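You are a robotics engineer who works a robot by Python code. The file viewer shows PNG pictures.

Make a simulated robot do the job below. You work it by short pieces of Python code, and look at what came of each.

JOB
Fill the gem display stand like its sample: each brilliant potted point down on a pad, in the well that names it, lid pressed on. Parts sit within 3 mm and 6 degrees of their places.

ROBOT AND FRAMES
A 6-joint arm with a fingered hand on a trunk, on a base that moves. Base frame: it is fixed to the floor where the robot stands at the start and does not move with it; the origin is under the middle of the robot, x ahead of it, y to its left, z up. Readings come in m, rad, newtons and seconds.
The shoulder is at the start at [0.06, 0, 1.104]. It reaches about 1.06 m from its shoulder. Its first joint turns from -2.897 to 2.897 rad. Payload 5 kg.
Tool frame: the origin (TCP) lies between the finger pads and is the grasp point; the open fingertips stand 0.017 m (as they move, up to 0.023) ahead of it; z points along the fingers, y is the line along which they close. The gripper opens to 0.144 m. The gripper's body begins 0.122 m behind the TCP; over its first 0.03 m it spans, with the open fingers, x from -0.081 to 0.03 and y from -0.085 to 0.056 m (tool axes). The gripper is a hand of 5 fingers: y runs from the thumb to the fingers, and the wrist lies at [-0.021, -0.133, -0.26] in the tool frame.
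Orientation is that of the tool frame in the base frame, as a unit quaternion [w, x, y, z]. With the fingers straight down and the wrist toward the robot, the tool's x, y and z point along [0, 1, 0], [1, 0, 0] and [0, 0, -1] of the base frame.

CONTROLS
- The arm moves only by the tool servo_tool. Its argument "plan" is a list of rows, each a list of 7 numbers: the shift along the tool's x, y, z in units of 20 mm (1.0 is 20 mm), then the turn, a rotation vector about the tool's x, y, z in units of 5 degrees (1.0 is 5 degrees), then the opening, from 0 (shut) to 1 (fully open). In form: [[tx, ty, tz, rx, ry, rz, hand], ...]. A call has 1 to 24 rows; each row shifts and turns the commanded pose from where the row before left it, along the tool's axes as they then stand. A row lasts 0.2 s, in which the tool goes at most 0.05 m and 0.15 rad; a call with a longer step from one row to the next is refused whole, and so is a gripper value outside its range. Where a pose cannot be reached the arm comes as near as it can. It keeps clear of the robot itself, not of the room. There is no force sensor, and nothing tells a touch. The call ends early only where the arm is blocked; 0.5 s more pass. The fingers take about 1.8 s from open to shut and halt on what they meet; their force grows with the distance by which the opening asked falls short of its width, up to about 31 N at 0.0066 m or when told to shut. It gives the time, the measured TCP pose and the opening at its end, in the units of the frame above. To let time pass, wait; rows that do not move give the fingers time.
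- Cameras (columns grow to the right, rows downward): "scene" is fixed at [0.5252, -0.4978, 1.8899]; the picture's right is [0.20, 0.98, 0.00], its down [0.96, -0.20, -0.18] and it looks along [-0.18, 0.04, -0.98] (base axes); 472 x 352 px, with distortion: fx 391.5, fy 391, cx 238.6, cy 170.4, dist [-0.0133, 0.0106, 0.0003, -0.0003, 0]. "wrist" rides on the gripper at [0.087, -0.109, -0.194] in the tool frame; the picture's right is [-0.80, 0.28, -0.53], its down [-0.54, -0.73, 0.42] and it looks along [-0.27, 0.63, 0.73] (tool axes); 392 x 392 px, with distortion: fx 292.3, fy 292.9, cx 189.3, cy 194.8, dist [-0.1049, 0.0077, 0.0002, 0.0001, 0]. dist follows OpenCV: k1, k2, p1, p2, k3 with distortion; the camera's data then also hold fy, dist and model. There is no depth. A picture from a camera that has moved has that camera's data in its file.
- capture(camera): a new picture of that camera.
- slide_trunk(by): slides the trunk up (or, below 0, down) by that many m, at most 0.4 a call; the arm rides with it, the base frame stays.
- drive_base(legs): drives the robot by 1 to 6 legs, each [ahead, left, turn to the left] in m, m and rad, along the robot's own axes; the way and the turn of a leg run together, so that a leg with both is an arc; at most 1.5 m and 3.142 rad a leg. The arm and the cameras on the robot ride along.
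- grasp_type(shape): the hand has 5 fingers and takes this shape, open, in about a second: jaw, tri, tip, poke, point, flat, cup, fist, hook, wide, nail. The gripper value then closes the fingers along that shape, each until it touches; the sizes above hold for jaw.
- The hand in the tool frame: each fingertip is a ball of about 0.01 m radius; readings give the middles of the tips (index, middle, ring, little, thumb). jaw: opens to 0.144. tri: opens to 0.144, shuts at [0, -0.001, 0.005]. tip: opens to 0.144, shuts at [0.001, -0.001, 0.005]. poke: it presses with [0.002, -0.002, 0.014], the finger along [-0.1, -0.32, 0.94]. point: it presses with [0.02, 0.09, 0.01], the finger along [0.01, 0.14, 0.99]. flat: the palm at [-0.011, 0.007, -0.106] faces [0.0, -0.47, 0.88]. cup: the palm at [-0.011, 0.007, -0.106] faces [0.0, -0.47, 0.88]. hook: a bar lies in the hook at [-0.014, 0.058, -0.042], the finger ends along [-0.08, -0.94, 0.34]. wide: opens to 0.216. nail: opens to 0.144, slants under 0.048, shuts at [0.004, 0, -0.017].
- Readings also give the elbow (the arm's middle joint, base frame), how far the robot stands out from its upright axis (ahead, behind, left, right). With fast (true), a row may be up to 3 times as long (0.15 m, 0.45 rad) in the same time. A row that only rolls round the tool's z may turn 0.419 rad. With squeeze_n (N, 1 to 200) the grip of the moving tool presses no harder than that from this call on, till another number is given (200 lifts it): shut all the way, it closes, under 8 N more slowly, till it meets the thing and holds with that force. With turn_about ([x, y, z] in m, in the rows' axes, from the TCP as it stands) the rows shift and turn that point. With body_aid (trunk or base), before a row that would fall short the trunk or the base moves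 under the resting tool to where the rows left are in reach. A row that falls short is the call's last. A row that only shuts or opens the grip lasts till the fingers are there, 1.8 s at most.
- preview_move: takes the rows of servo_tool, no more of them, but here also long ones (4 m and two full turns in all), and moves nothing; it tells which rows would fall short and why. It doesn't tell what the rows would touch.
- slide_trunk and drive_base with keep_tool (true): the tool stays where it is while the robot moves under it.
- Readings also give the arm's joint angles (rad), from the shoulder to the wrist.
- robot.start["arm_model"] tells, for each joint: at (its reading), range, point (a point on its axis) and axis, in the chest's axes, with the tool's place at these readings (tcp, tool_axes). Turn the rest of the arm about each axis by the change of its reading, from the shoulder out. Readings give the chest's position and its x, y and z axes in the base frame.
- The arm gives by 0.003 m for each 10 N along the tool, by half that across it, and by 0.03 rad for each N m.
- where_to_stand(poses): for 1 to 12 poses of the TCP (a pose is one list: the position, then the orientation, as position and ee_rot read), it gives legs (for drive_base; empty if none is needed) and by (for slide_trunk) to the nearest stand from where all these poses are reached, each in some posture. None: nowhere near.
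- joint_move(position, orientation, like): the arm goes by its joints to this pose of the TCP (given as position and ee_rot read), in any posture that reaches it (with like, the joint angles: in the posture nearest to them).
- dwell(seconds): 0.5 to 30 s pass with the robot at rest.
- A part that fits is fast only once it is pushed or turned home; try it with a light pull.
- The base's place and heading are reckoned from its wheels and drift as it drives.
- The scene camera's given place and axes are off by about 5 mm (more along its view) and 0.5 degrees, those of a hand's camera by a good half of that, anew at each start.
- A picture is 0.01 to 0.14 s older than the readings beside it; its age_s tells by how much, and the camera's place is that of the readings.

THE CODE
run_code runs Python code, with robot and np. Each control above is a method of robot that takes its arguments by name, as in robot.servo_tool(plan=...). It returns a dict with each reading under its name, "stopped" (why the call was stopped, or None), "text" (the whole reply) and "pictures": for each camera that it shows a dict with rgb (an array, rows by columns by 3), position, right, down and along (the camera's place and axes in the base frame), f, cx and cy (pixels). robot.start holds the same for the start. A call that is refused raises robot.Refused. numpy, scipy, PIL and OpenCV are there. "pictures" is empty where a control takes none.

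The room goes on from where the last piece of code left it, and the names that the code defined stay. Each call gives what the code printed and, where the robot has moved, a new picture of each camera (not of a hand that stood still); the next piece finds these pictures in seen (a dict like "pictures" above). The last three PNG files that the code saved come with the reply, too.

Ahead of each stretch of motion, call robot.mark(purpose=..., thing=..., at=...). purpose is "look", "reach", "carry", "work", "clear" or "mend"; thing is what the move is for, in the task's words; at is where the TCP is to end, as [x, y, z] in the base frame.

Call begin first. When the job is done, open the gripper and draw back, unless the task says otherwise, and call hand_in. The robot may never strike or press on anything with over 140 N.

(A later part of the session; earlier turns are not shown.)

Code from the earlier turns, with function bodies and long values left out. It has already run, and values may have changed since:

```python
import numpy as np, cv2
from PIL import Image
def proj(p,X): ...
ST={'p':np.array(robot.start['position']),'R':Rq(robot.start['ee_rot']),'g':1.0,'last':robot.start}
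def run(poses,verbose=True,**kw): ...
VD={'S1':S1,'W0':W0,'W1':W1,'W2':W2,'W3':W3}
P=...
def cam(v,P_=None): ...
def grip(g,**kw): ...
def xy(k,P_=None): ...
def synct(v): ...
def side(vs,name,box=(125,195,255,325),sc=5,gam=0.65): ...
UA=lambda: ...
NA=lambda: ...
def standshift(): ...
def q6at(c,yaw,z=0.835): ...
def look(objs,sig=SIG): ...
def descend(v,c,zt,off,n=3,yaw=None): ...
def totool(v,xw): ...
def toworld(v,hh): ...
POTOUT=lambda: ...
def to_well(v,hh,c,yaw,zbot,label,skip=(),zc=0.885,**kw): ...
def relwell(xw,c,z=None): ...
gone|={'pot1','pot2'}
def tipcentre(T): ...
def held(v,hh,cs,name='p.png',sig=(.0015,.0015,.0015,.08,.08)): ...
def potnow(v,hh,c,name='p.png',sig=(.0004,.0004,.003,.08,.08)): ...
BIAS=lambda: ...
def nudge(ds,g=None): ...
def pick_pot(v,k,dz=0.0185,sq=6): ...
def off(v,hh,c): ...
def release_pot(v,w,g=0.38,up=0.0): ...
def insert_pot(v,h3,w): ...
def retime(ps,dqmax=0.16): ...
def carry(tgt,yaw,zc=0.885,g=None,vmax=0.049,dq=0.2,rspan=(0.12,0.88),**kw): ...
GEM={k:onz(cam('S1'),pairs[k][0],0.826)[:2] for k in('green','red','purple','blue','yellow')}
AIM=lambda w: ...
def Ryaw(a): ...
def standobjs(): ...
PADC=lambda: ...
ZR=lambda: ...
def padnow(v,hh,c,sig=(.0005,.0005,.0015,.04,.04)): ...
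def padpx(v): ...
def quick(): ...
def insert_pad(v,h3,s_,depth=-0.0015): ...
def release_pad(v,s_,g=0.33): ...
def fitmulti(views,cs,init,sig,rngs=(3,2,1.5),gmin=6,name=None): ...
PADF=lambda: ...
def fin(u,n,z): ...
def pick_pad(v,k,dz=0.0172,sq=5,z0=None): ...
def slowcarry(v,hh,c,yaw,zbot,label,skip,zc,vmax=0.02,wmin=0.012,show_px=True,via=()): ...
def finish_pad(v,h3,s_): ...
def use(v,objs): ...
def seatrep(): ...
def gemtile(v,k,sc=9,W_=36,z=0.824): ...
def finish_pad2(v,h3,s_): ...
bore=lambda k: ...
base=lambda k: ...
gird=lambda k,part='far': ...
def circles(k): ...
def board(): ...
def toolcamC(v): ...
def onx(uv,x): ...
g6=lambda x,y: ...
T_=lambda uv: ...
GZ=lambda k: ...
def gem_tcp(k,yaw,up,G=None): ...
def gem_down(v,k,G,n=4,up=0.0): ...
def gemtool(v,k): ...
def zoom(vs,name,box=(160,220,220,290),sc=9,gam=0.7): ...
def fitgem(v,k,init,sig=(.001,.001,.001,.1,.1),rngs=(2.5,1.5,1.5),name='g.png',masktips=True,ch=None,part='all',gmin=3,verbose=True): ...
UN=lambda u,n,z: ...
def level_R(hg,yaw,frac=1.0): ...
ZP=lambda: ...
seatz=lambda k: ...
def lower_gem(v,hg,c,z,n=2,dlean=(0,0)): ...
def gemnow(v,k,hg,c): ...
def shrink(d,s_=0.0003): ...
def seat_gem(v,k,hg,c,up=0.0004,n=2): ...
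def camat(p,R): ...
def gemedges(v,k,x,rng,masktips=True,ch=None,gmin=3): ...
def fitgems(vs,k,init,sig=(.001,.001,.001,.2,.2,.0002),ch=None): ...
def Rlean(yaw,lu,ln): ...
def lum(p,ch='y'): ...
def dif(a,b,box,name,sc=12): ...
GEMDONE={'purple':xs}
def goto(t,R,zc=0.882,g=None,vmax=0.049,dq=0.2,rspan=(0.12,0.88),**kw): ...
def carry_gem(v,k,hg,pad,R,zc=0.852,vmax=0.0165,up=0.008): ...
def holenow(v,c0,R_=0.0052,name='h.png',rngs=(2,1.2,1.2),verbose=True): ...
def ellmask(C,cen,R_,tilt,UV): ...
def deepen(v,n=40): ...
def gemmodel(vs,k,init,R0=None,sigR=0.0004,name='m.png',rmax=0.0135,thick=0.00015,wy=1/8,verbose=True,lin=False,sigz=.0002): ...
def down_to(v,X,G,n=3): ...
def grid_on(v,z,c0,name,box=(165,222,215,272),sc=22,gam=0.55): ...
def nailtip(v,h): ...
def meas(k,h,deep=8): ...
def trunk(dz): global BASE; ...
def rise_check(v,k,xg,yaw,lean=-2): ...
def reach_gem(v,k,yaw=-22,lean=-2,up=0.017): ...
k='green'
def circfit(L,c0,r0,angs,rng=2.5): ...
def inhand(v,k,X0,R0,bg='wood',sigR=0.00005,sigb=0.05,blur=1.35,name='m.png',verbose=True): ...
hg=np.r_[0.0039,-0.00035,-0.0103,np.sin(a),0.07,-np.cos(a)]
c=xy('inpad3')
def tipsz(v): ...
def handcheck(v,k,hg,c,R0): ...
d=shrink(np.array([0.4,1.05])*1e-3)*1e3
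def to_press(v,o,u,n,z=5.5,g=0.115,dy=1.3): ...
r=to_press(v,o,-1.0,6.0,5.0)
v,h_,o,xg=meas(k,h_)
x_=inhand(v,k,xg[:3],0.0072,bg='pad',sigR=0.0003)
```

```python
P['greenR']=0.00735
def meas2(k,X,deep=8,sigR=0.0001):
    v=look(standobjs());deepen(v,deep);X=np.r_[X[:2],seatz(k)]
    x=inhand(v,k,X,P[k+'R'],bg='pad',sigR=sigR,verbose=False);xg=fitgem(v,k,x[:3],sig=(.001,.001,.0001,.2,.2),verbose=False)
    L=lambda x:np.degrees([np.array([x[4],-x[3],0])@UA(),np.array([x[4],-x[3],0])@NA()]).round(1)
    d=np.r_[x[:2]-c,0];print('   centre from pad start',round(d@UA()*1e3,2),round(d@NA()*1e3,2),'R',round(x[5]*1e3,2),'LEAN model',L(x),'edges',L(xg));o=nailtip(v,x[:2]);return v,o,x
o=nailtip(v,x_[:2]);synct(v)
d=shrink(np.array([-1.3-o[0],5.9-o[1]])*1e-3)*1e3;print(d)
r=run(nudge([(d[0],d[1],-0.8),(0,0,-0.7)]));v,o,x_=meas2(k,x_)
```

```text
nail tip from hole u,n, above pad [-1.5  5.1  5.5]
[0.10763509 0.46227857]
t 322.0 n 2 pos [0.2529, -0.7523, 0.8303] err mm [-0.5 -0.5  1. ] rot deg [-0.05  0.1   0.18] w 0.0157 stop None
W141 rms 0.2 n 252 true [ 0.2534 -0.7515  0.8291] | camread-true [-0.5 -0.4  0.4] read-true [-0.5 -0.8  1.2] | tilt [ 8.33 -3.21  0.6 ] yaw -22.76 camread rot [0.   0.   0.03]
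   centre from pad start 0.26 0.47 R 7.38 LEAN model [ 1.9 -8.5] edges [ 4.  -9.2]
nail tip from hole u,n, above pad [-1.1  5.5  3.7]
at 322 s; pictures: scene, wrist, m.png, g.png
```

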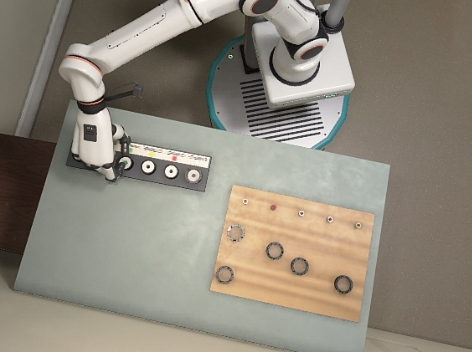

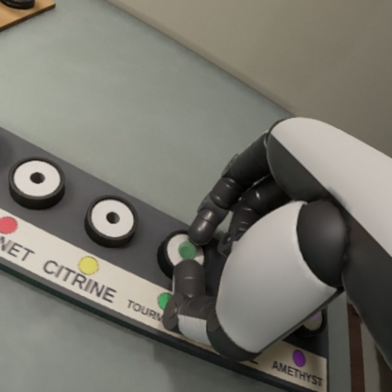

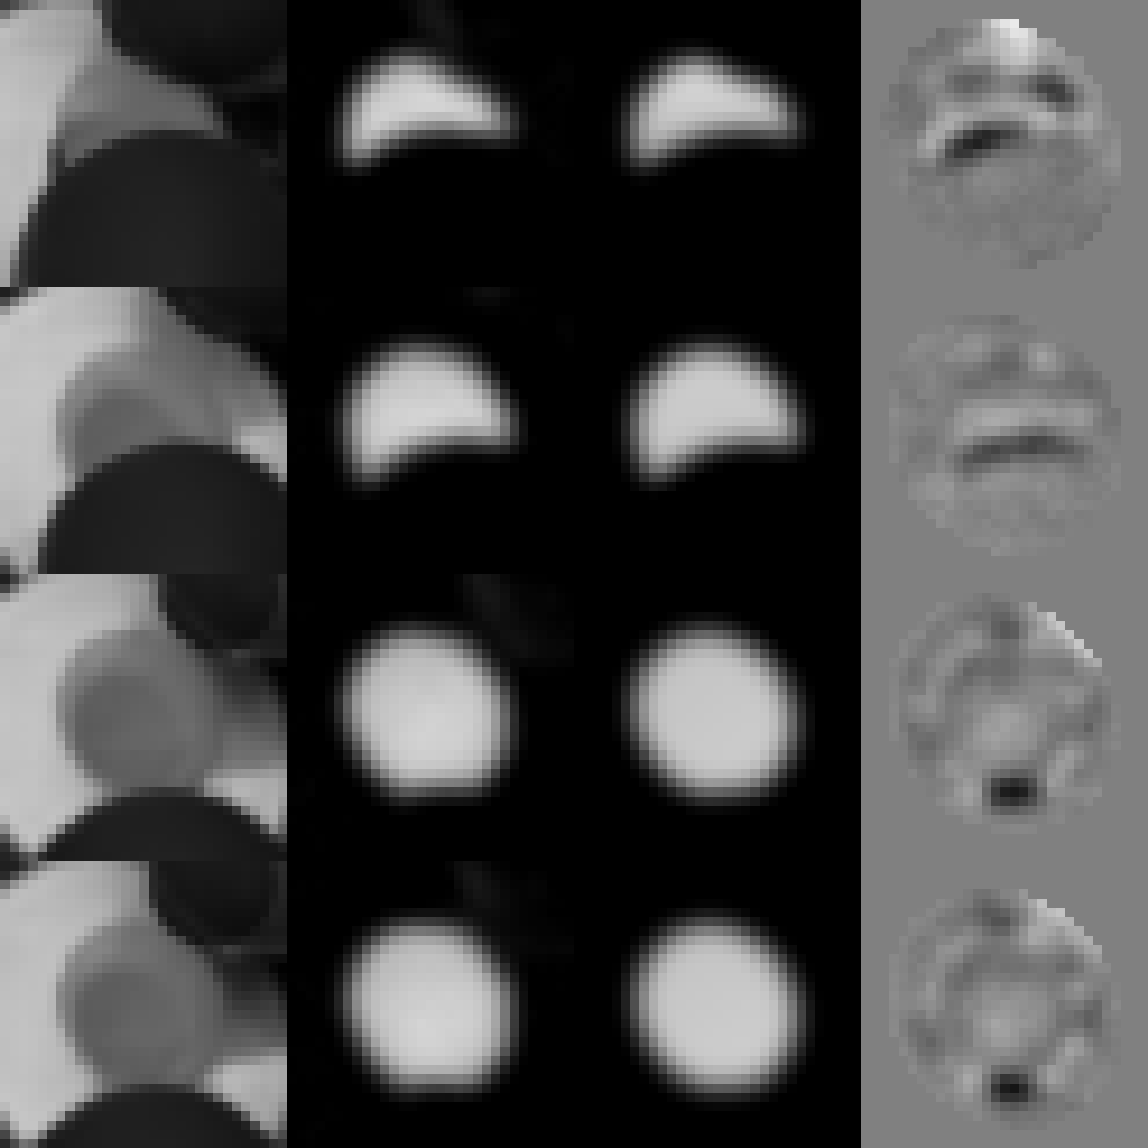

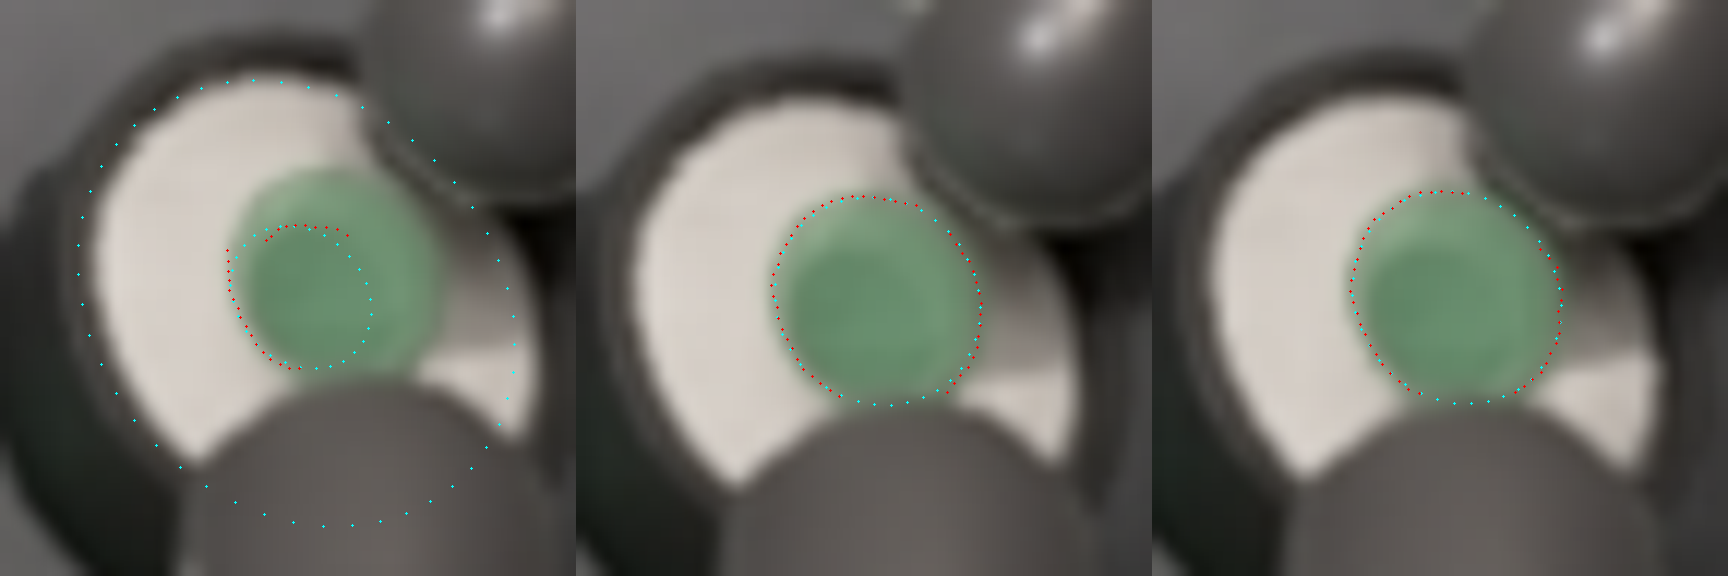

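```python
r=trunk(-1.0);v,o,x_=meas2(k,x_)
```

```text
W142 rms 0.2 n 252 true [ 0.2538 -0.7514  0.828 ] | camread-true [ 0.3 -1.7  0.4] read-true [-0.8 -1.  -0.1] | tilt [ 8.34 -3.19  0.6 ] yaw -22.73 camread rot [-0.04  0.03  0.02]
   centre from pad start 0.26 0.48 R 7.4 LEAN model [ 1.4 -7.7] edges [ 3.4 -9. ]
nail tip from hole u,n, above pad [-0.8  5.9  2.7]
at 323 s; pictures: scene, wrist, m.png, g.png
```

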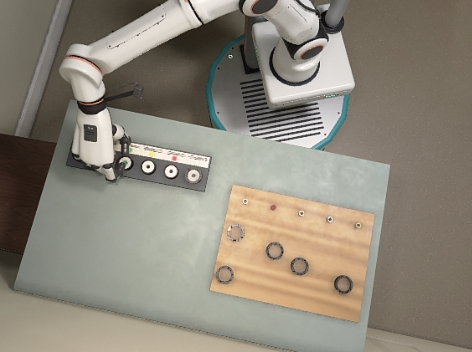

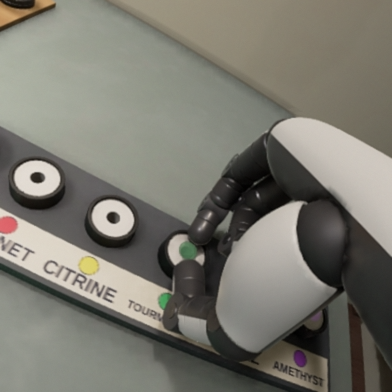

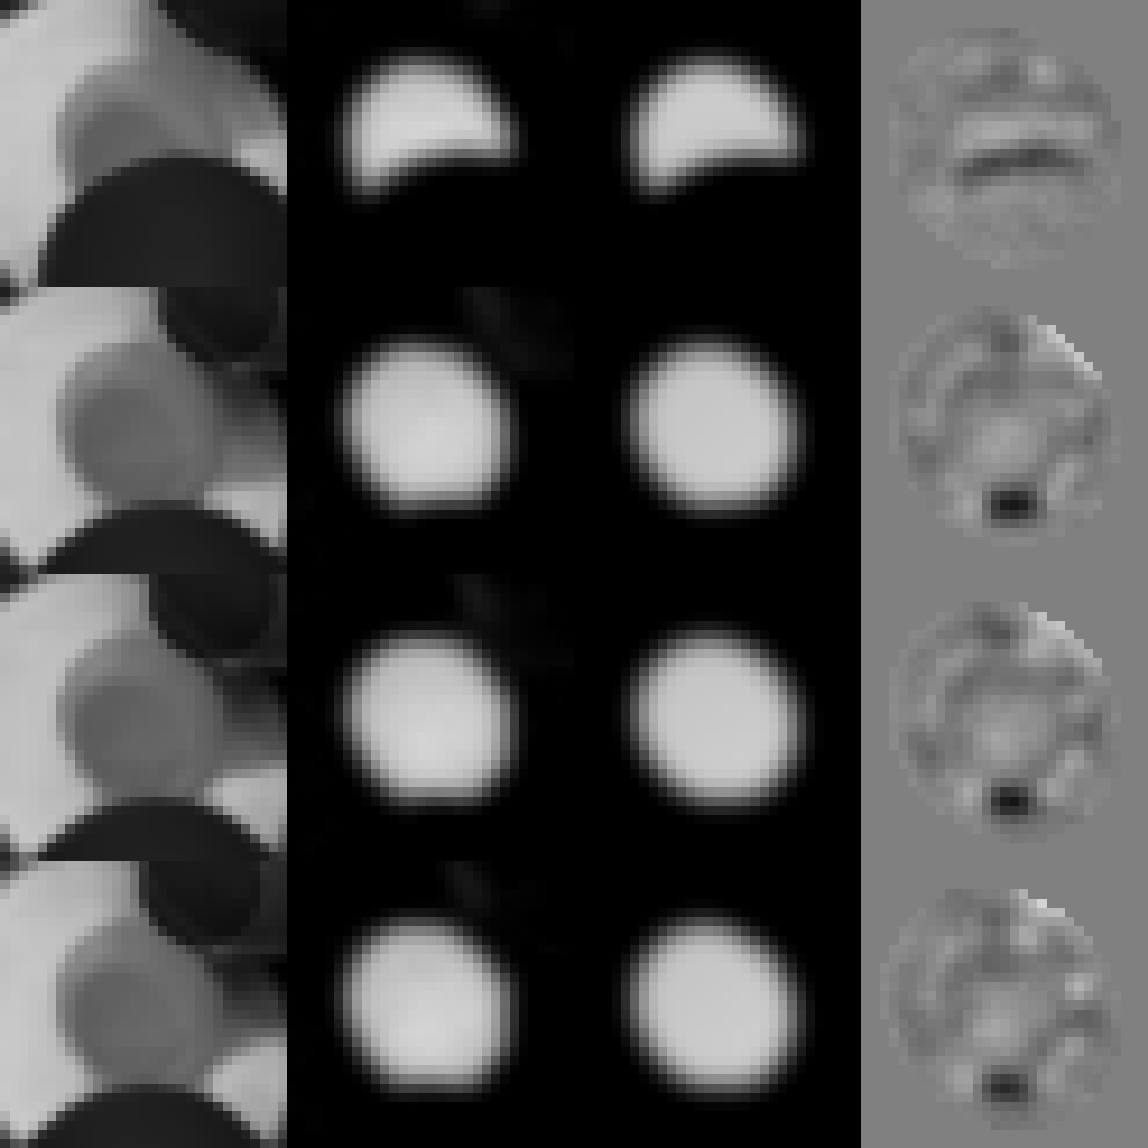

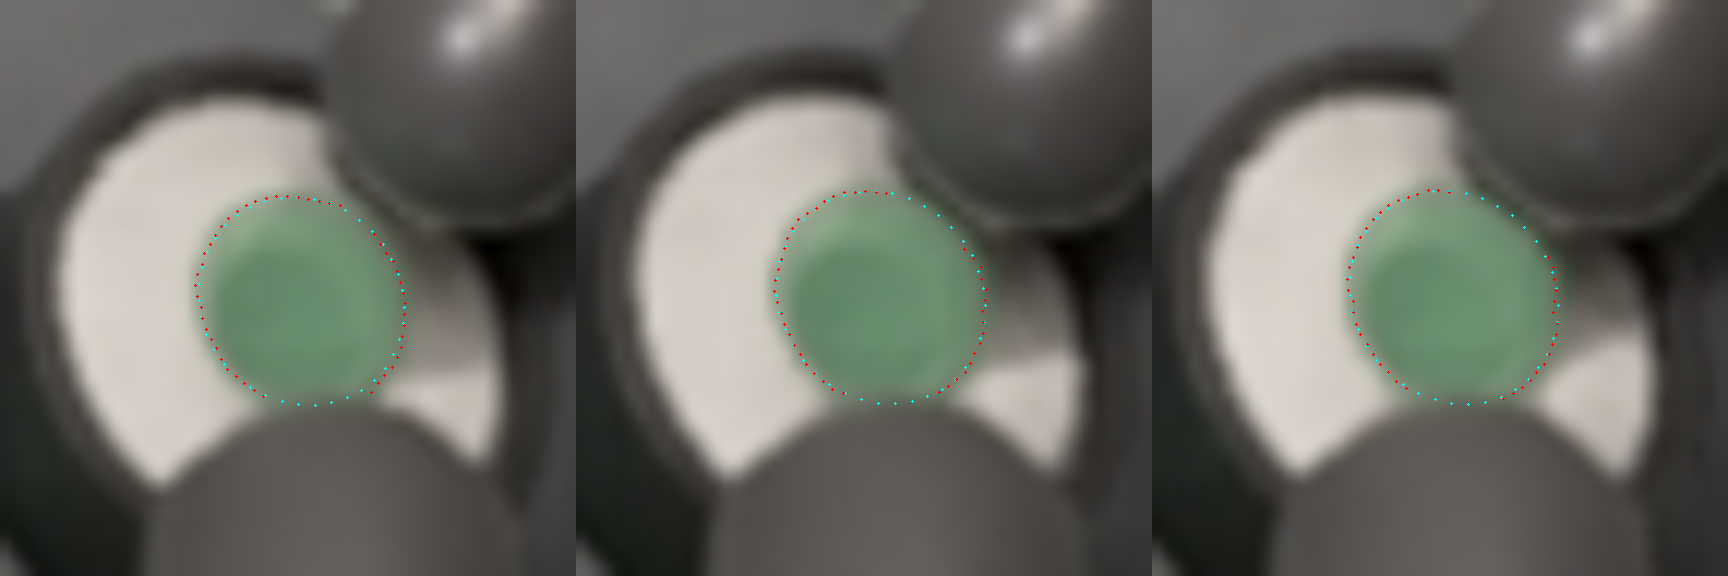

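```python
r=trunk(-0.9);v,o,x_=meas2(k,x_)
```

```text
W143 rms 0.19 n 251 true [ 0.253  -0.7511  0.8275] | camread-true [ 0.4  0.5 -0.1] read-true [-0.5 -0.4 -0.2] | tilt [ 8.38 -3.14  0.6 ] yaw -22.7 camread rot [0.02 0.04 0.04]
   centre from pad start 0.18 -0.23 R 7.41 LEAN model [-0.3 -0.3] edges [ 1.2 -2.9]
nail tip from hole u,n, above pad [-0.8  5.7  2.1]
at 323 s; pictures: scene, wrist, m.png, g.png
```

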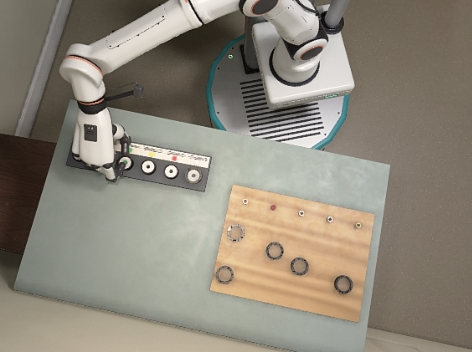

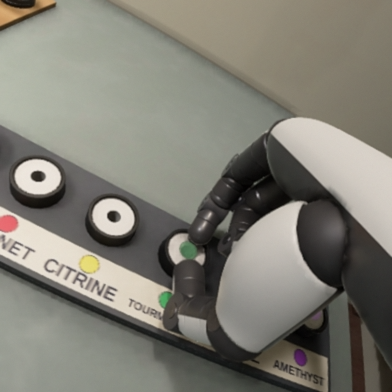

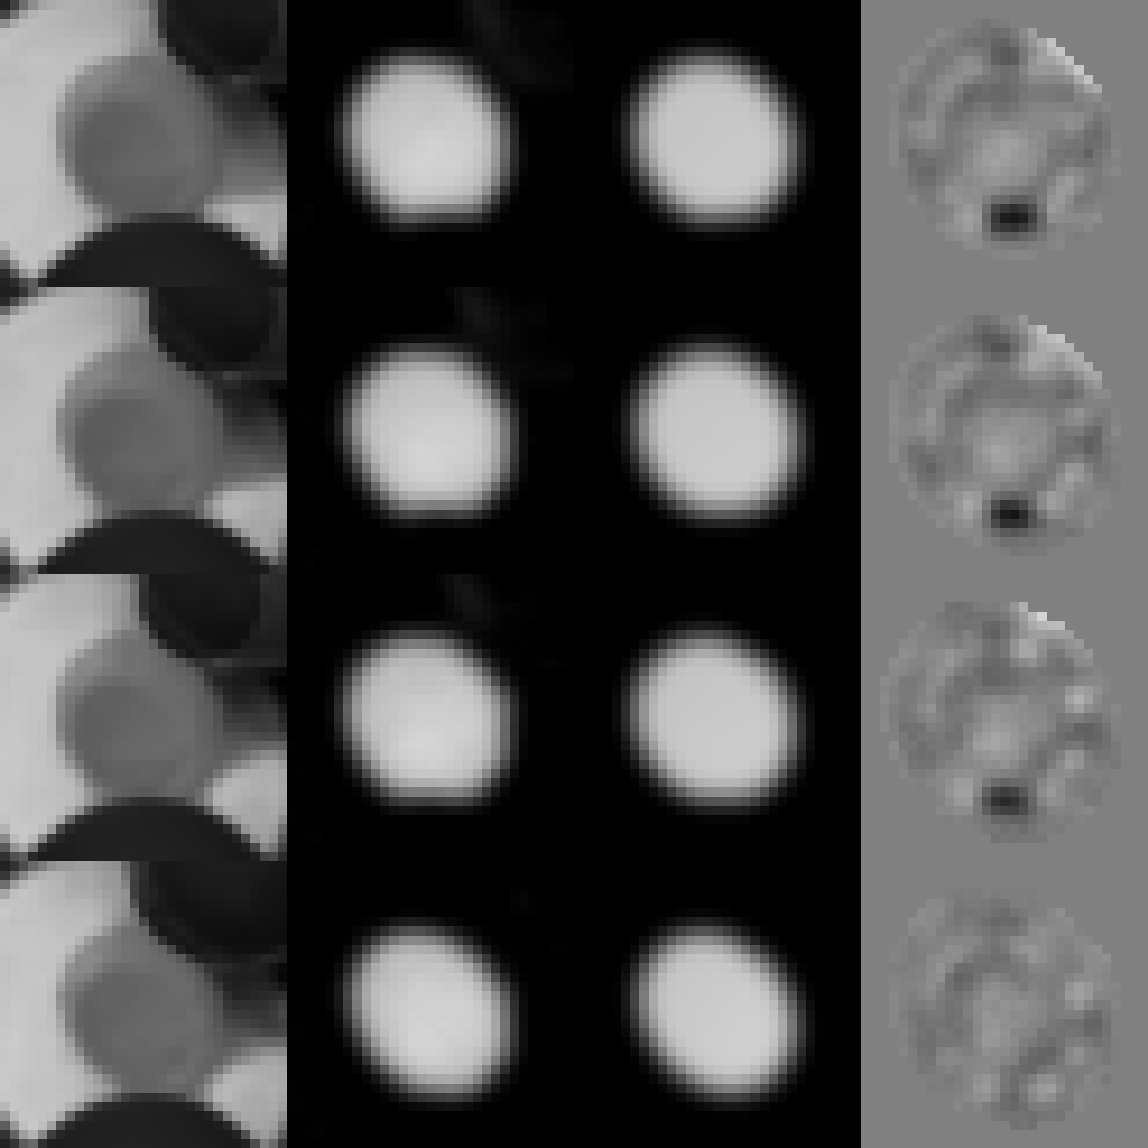

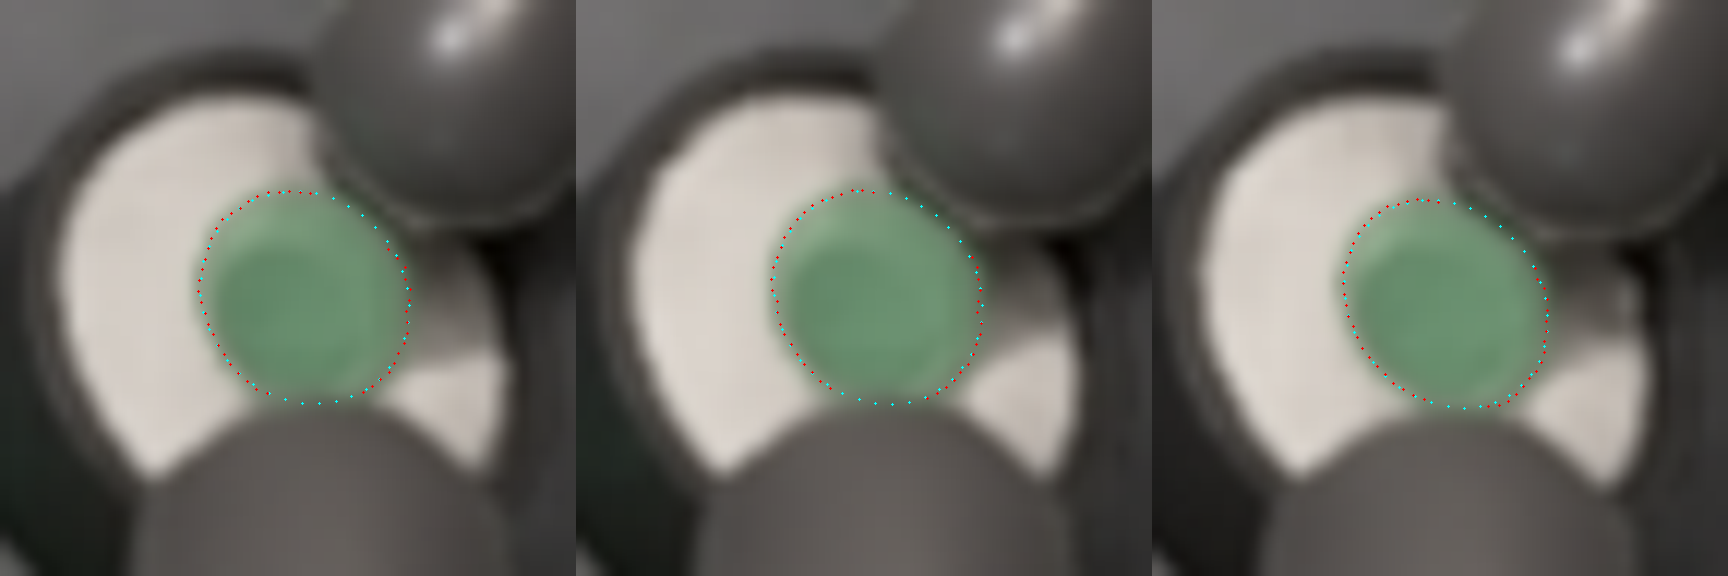

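```python
robot.mark(purpose='clear',thing='tourmaline brilliant',at=[ST['p'][0],ST['p'][1],0.882])
r=trunk(3.5);v,o,x_=meas2(k,x_,sigR=0.0003);xm=gemmodel([v],k,x_[:3],name=None);relwell(x_[:5],xy('well3'),seatz(k));GEMDONE[k]=x_[:6]
```

```text
W144 rms 0.2 n 251 true [ 0.2534 -0.751   0.8306] | camread-true [0.8 0.1 0.6] read-true [-0.3 -0.4  0. ] | tilt [ 8.38 -3.18  0.6 ] yaw -22.71 camread rot [ 0.01 -0.04  0.08]
   centre from pad start 0.23 -0.13 R 7.33 LEAN model [1.3 0.3] edges [ 1.4 -1.4]
nail tip from hole u,n, above pad [-0.6  5.9  5.2]
['W144'] green [ 0.26   -0.7515  0.8322] R 7.49 LEANS u,n [ 0.6 -0.2] sd [0.3 0.3] blur [0.85 1.31 0.09] rms 0.94 shadow [ 5.1 -7.6  0.9] 1.47 hole u,n [-0.49  0.42 -0.74]
   rel place u,n,z mm [ 0.3  0.7 -0. ] top leans to u,n deg [1.3 0.3]
at 324 s; pictures: scene, wrist, m.png, g.png
```

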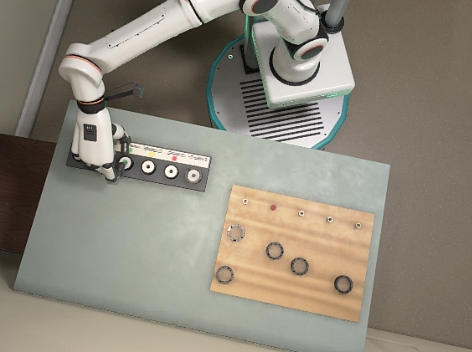

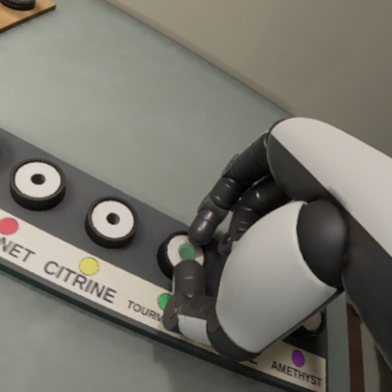

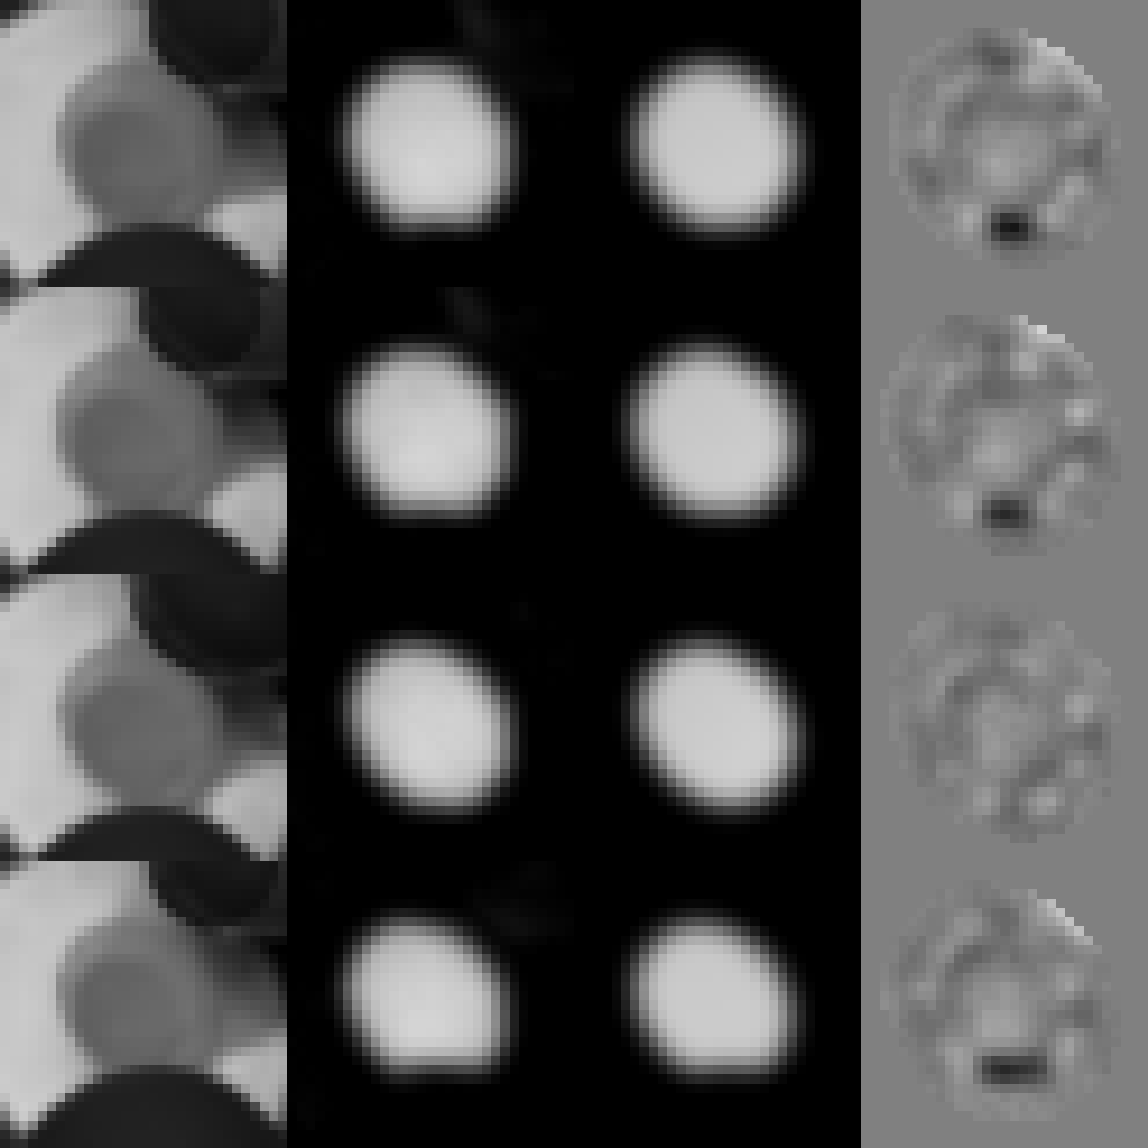

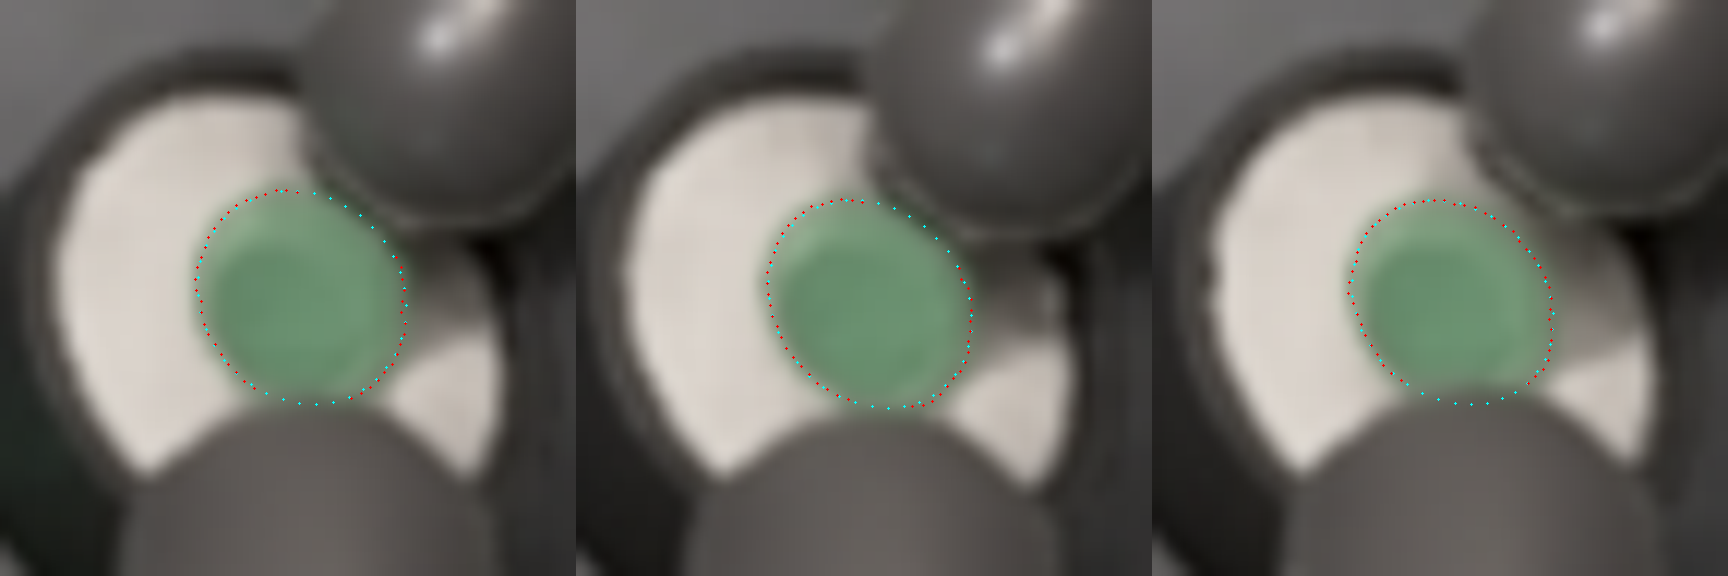

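```python
k='yellow';P['yellowZ']=0.0177
v=reach_gem(v,k,lean=-6,up=0.019);deepen(v,10)
x_=fitgem(v,k,np.r_[xy(k),GZ(k)],sig=(.001,.001,.0003,.1,.1))
x_=inhand(v,k,np.r_[xy(k),GZ(k)],0.0084,sigR=0.0004);relwell(x_[:5],xy(k),GZ(k))
side([v],'a.png',box=(150,235,206,291),sc=14,gam=1)
```

```text
20
20 every row is in reach | min q6 0.65 max dq [0.12 0.1  0.   0.12 0.14 0.07 0.2 ]
t 329.2 n 20 pos [0.5494, -0.1665, 0.8376] err mm [-1.  -0.6  0.1] rot deg [ 0.17  0.1  -0.08] w 0.0157 stop None
W145 rms 0.23 n 22 true [ 0.5499 -0.1665  0.8368] | camread-true [-0.5 -0.3 -0.2] read-true [-0.5 -0.   0.8] | tilt [ 5.64 -2.27  0.42] yaw -22.46 camread rot [-0.    0.01 -0.02]
girdle in tool [ 2.6 -1.5  9.2]
W145 yellow [ 0.55   -0.1624  0.8278] leans u,n [ 2.6 -4.7] sd [7.1 6.7] n 9 rms 0.3 | in tool [ 2.8 -2.   9.2]
W145 yellow R 9.77 blur 1.46 LEANS u,n [9.1 8.5] sd [0.6 0.7] rms 2.8 in tool [ 0.9 -0.8  9.1] thumb [ 0.9 -0.5 15.4] index [-2.1 -0.1 10.4]
   rel place u,n,z mm [-1.7  0.7 -0. ] top leans to u,n deg [9.1 8.5]
at 329 s; pictures: scene, wrist, g.png, m.png, a.png
```

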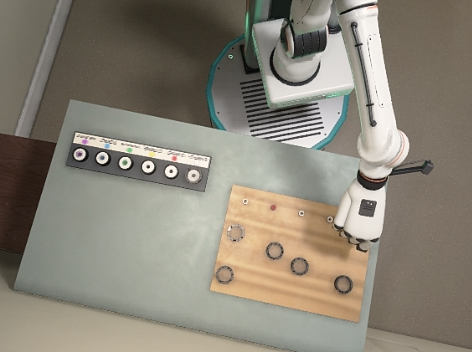

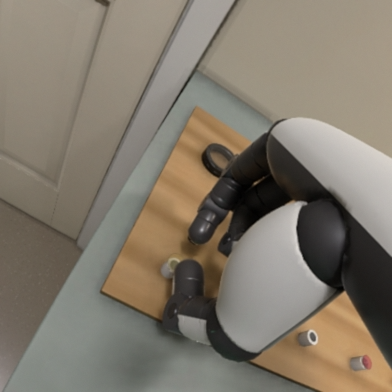

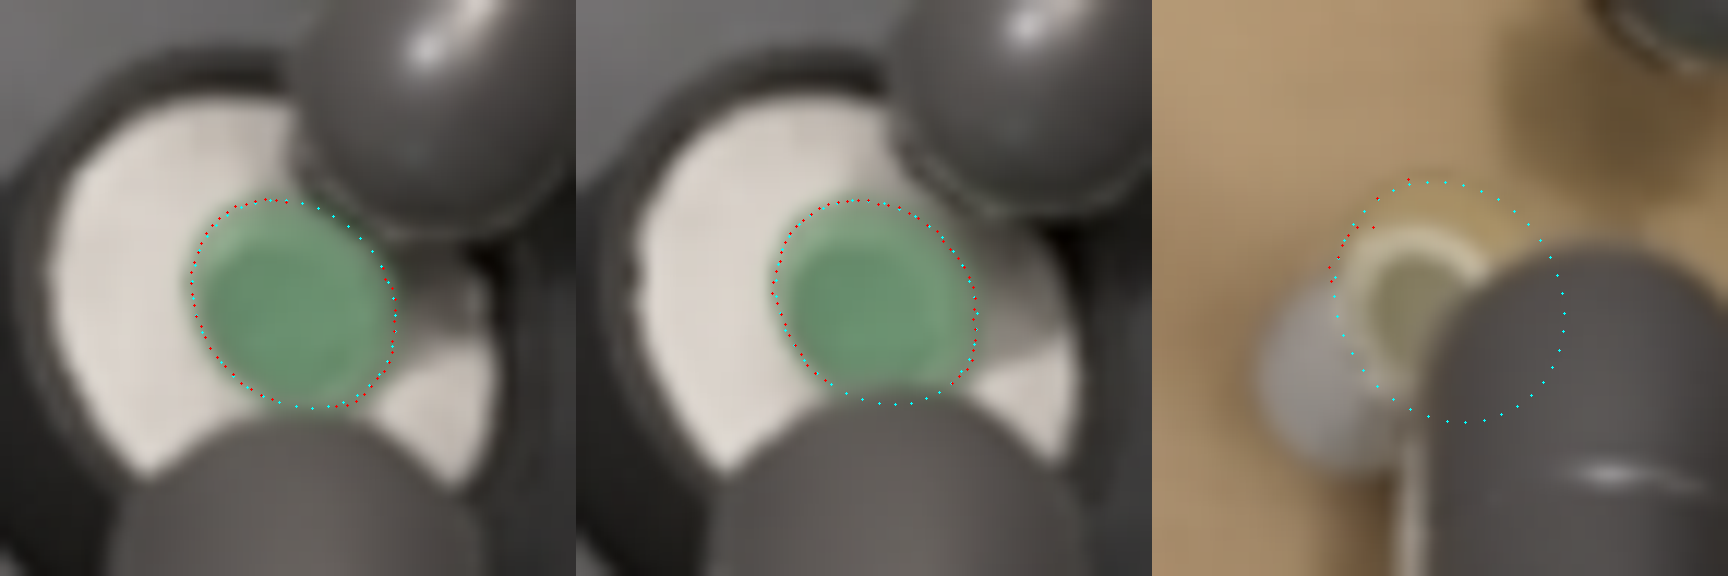

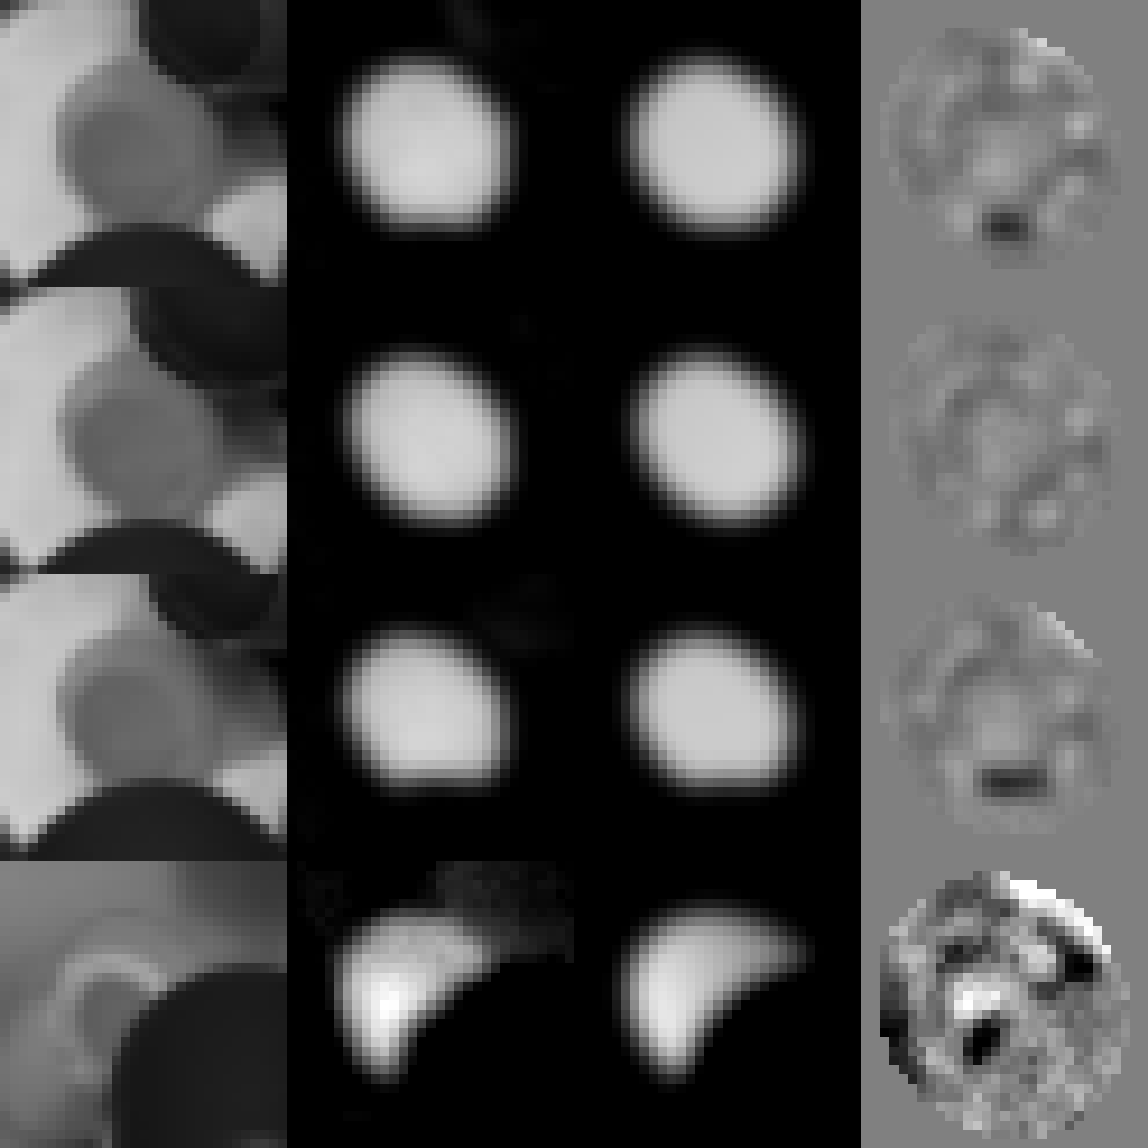

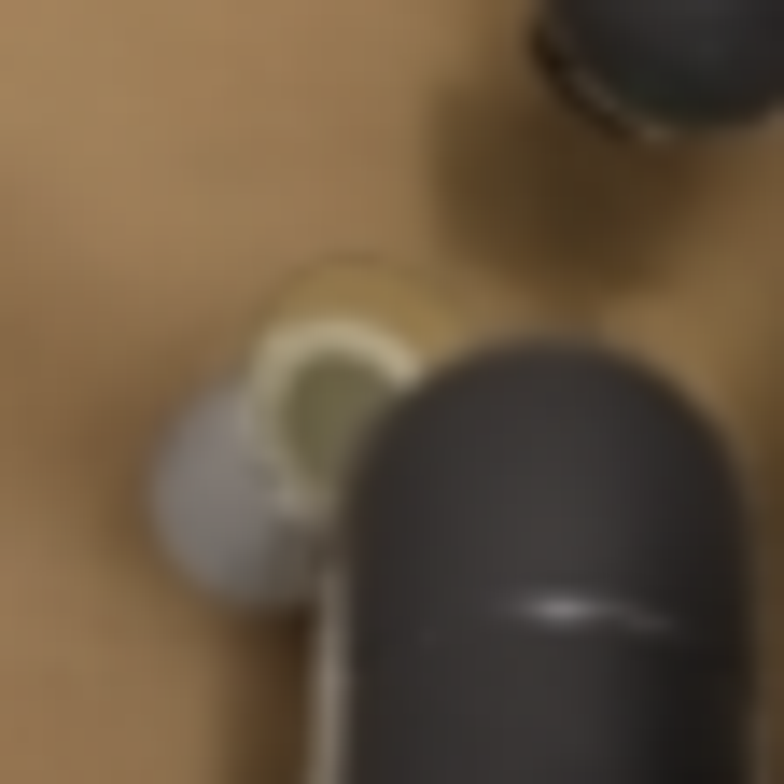

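```python
def boardobjs(): return board()+[g for g in GEM if g in gone and g not in('purple',)]+['purple']
v=look(boardobjs());gemtool(v,k)
P['yellowR']=0.0086;P['yellowZ']=0.0177
X=np.r_[xy(k),GZ(k)];GP=np.array([0.0038,-0.0005,-0.0090])
r=run(down_to(v,X,GP,4));v=look(boardobjs());deepen(v,12);gemtool(v,k);print(r['fingertips'][0],r['fingertips'][4])
def stretch(v,X,R_,name,W_=36,sc=24):
    C=cam(v);cc=proj(C,X).astype(int);x0,y0=cc-W_//2;a=VD[v]['rgbf'][y0:y0+W_,x0:x0+W_];g=(a[...,1]-0.62*a[...,0]-0.38*a[...,2])
    I=np.hstack([cv2.resize(np.clip(i,0,255).astype(np.uint8),None,fx=sc,fy=sc,interpolation=cv2.INTER_CUBIC) for i in ((a-60)*2,np.dstack([100+g*14]*3))]);ang=np.linspace(0,2*np.pi,40)
    for q in np.round((proj(C,X+R_*np.c_[np.cos(ang),np.sin(ang),0*ang])-[x0,y0]+.5)*sc).astype(int):
        for dx in (0,W_*sc): cv2.circle(I,(int(q[0])+dx,int(q[1])),2,(0,255,255),-1)
    Image.fromarray(I).save(name)
stretch(v,X,P['yellowR'],'a.png')
```

```text
W146 rms 0.22 n 39 true [ 0.5498 -0.1664  0.8369] | camread-true [-0.4 -0.4 -0.3] read-true [-0.4 -0.1  0.7] | tilt [ 5.64 -2.27  0.42] yaw -22.46 camread rot [-0.    0.01 -0.02]
girdle in tool [ 2.6 -1.4  9.3]
t 330.5 n 4 pos [0.5489, -0.1669, 0.8181] err mm [-1.3 -0.8 -0.5] rot deg [ 0.08  0.09 -0.05] w 0.0157 stop None
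W147 rms 0.19 n 30 true [ 0.5499 -0.167   0.8183] | camread-true [ 0.   0.1 -0.2] read-true [-1.   0.1 -0.2] | tilt [ 5.79 -2.21  0.42] yaw -22.51 camread rot [ 0.01 -0.01 -0.01]
girdle in tool [ 5.  -0.4 -9.1]
[0.0043, 0.0175, -0.0159] [0.0036, -0.0193, -0.0182]
at 330 s; pictures: scene, wrist, a.png
```

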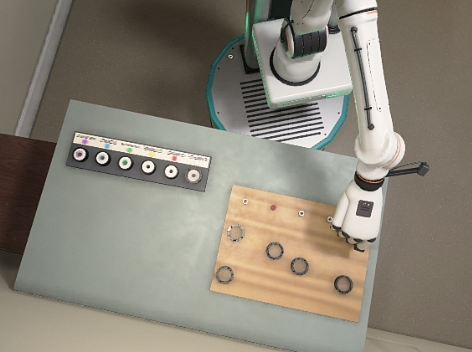

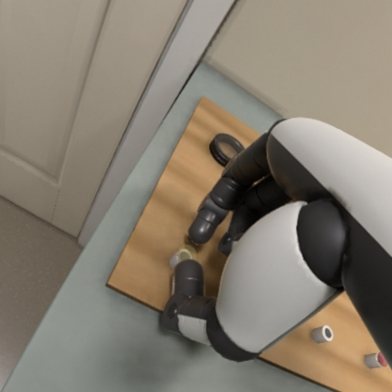

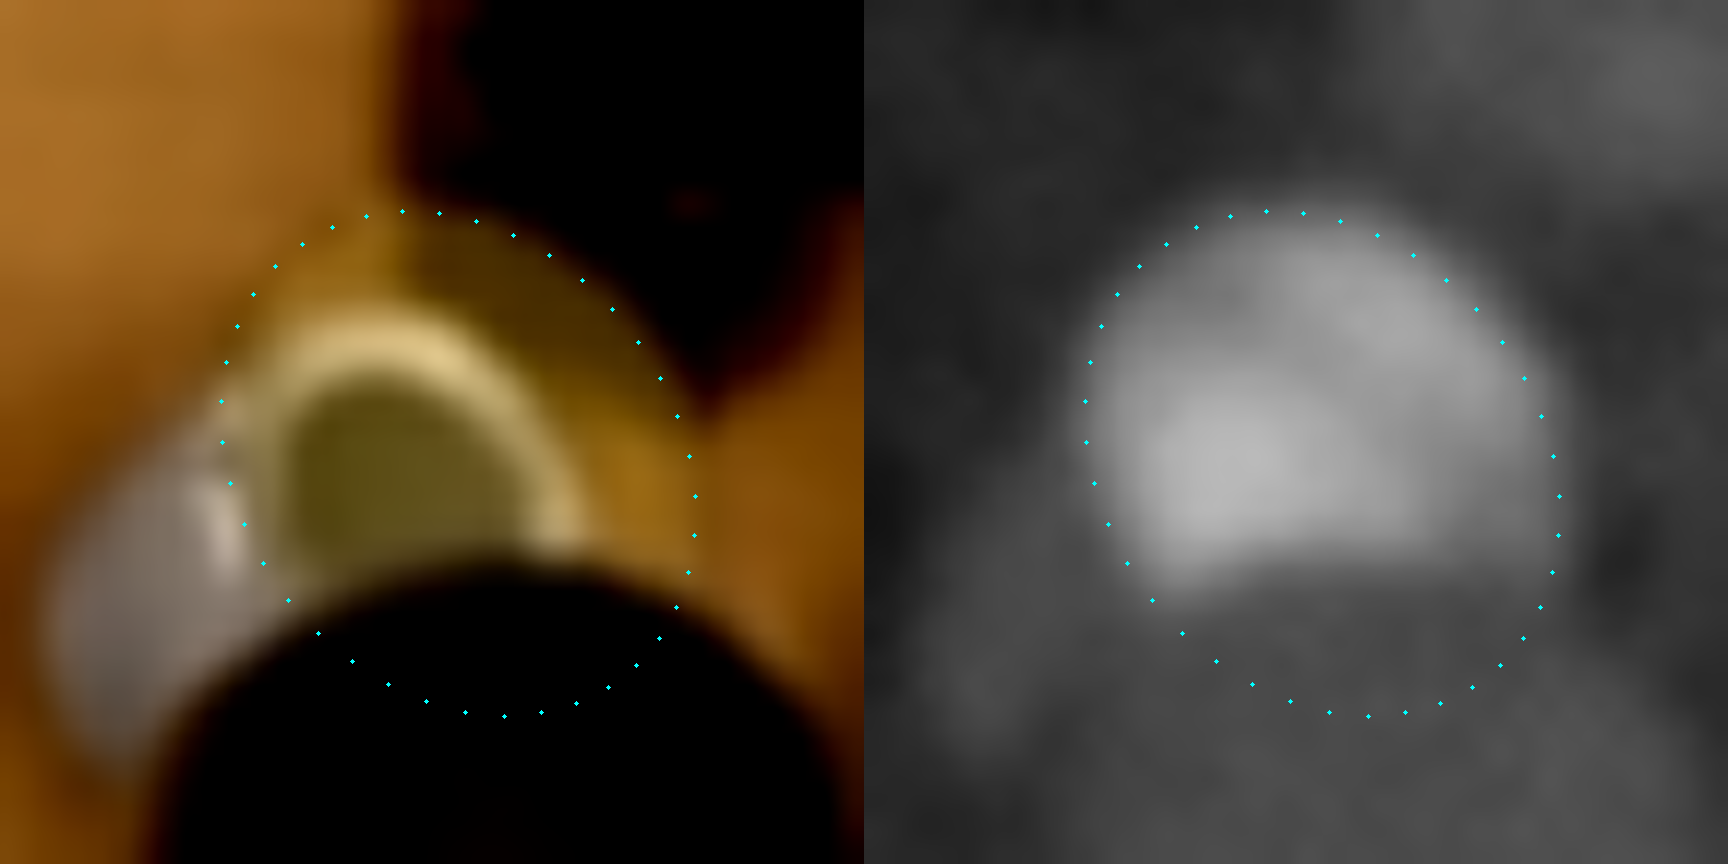

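```python
P['yellowR']=0.0087;synct(v)
r=run(nudge([(0.75,0,0),(0,0,0)]));v=look(boardobjs());g_=gemtool(v,k)
if abs(g_[0]-0.0039)<0.0008 and abs(g_[1]+0.0005)<0.0009 and -0.0102<g_[2]<-0.0084:
    r=run(grip(0)+grip(0),squeeze_n=3);v=look(boardobjs());deepen(v,12);gemtool(v,k);print(r['fingertips'][0],r['fingertips'][4])
stretch(v,X,P['yellowR'],'a.png')
```

```text
t 330.9 n 2 pos [0.5512, -0.1653, 0.8184] err mm [1.  1.  0.1] rot deg [-0.07  0.03  0.  ] w 0.0157 stop None
W148 rms 0.2 n 29 true [ 0.5501 -0.1662  0.8185] | camread-true [-0.5 -0.4  1.6] read-true [ 1.1  0.9 -0.1] | tilt [ 5.61 -2.22  0.42] yaw -22.46 camread rot [-0.04 -0.02 -0.02]
girdle in tool [ 4.2 -0.3 -9. ]
t 332.2 n 2 pos [0.5512, -0.1653, 0.8186] err mm [1.  1.  0.3] rot deg [-0.07  0.03  0.  ] w 0.0064 stop None
W149 rms 0.11 n 29 true [ 0.5502 -0.1662  0.8186] | camread-true [-0.7 -0.3  1.6] read-true [ 1.   0.9 -0. ] | tilt [ 5.6  -2.24  0.42] yaw -22.45 camread rot [-0.04 -0.02 -0.02]
girdle in tool [ 4.1 -0.5 -8.9]
[0.0038, 0.013, -0.0147] [0.0027, -0.0152, -0.018]
at 332 s; pictures: scene, wrist, a.png
```

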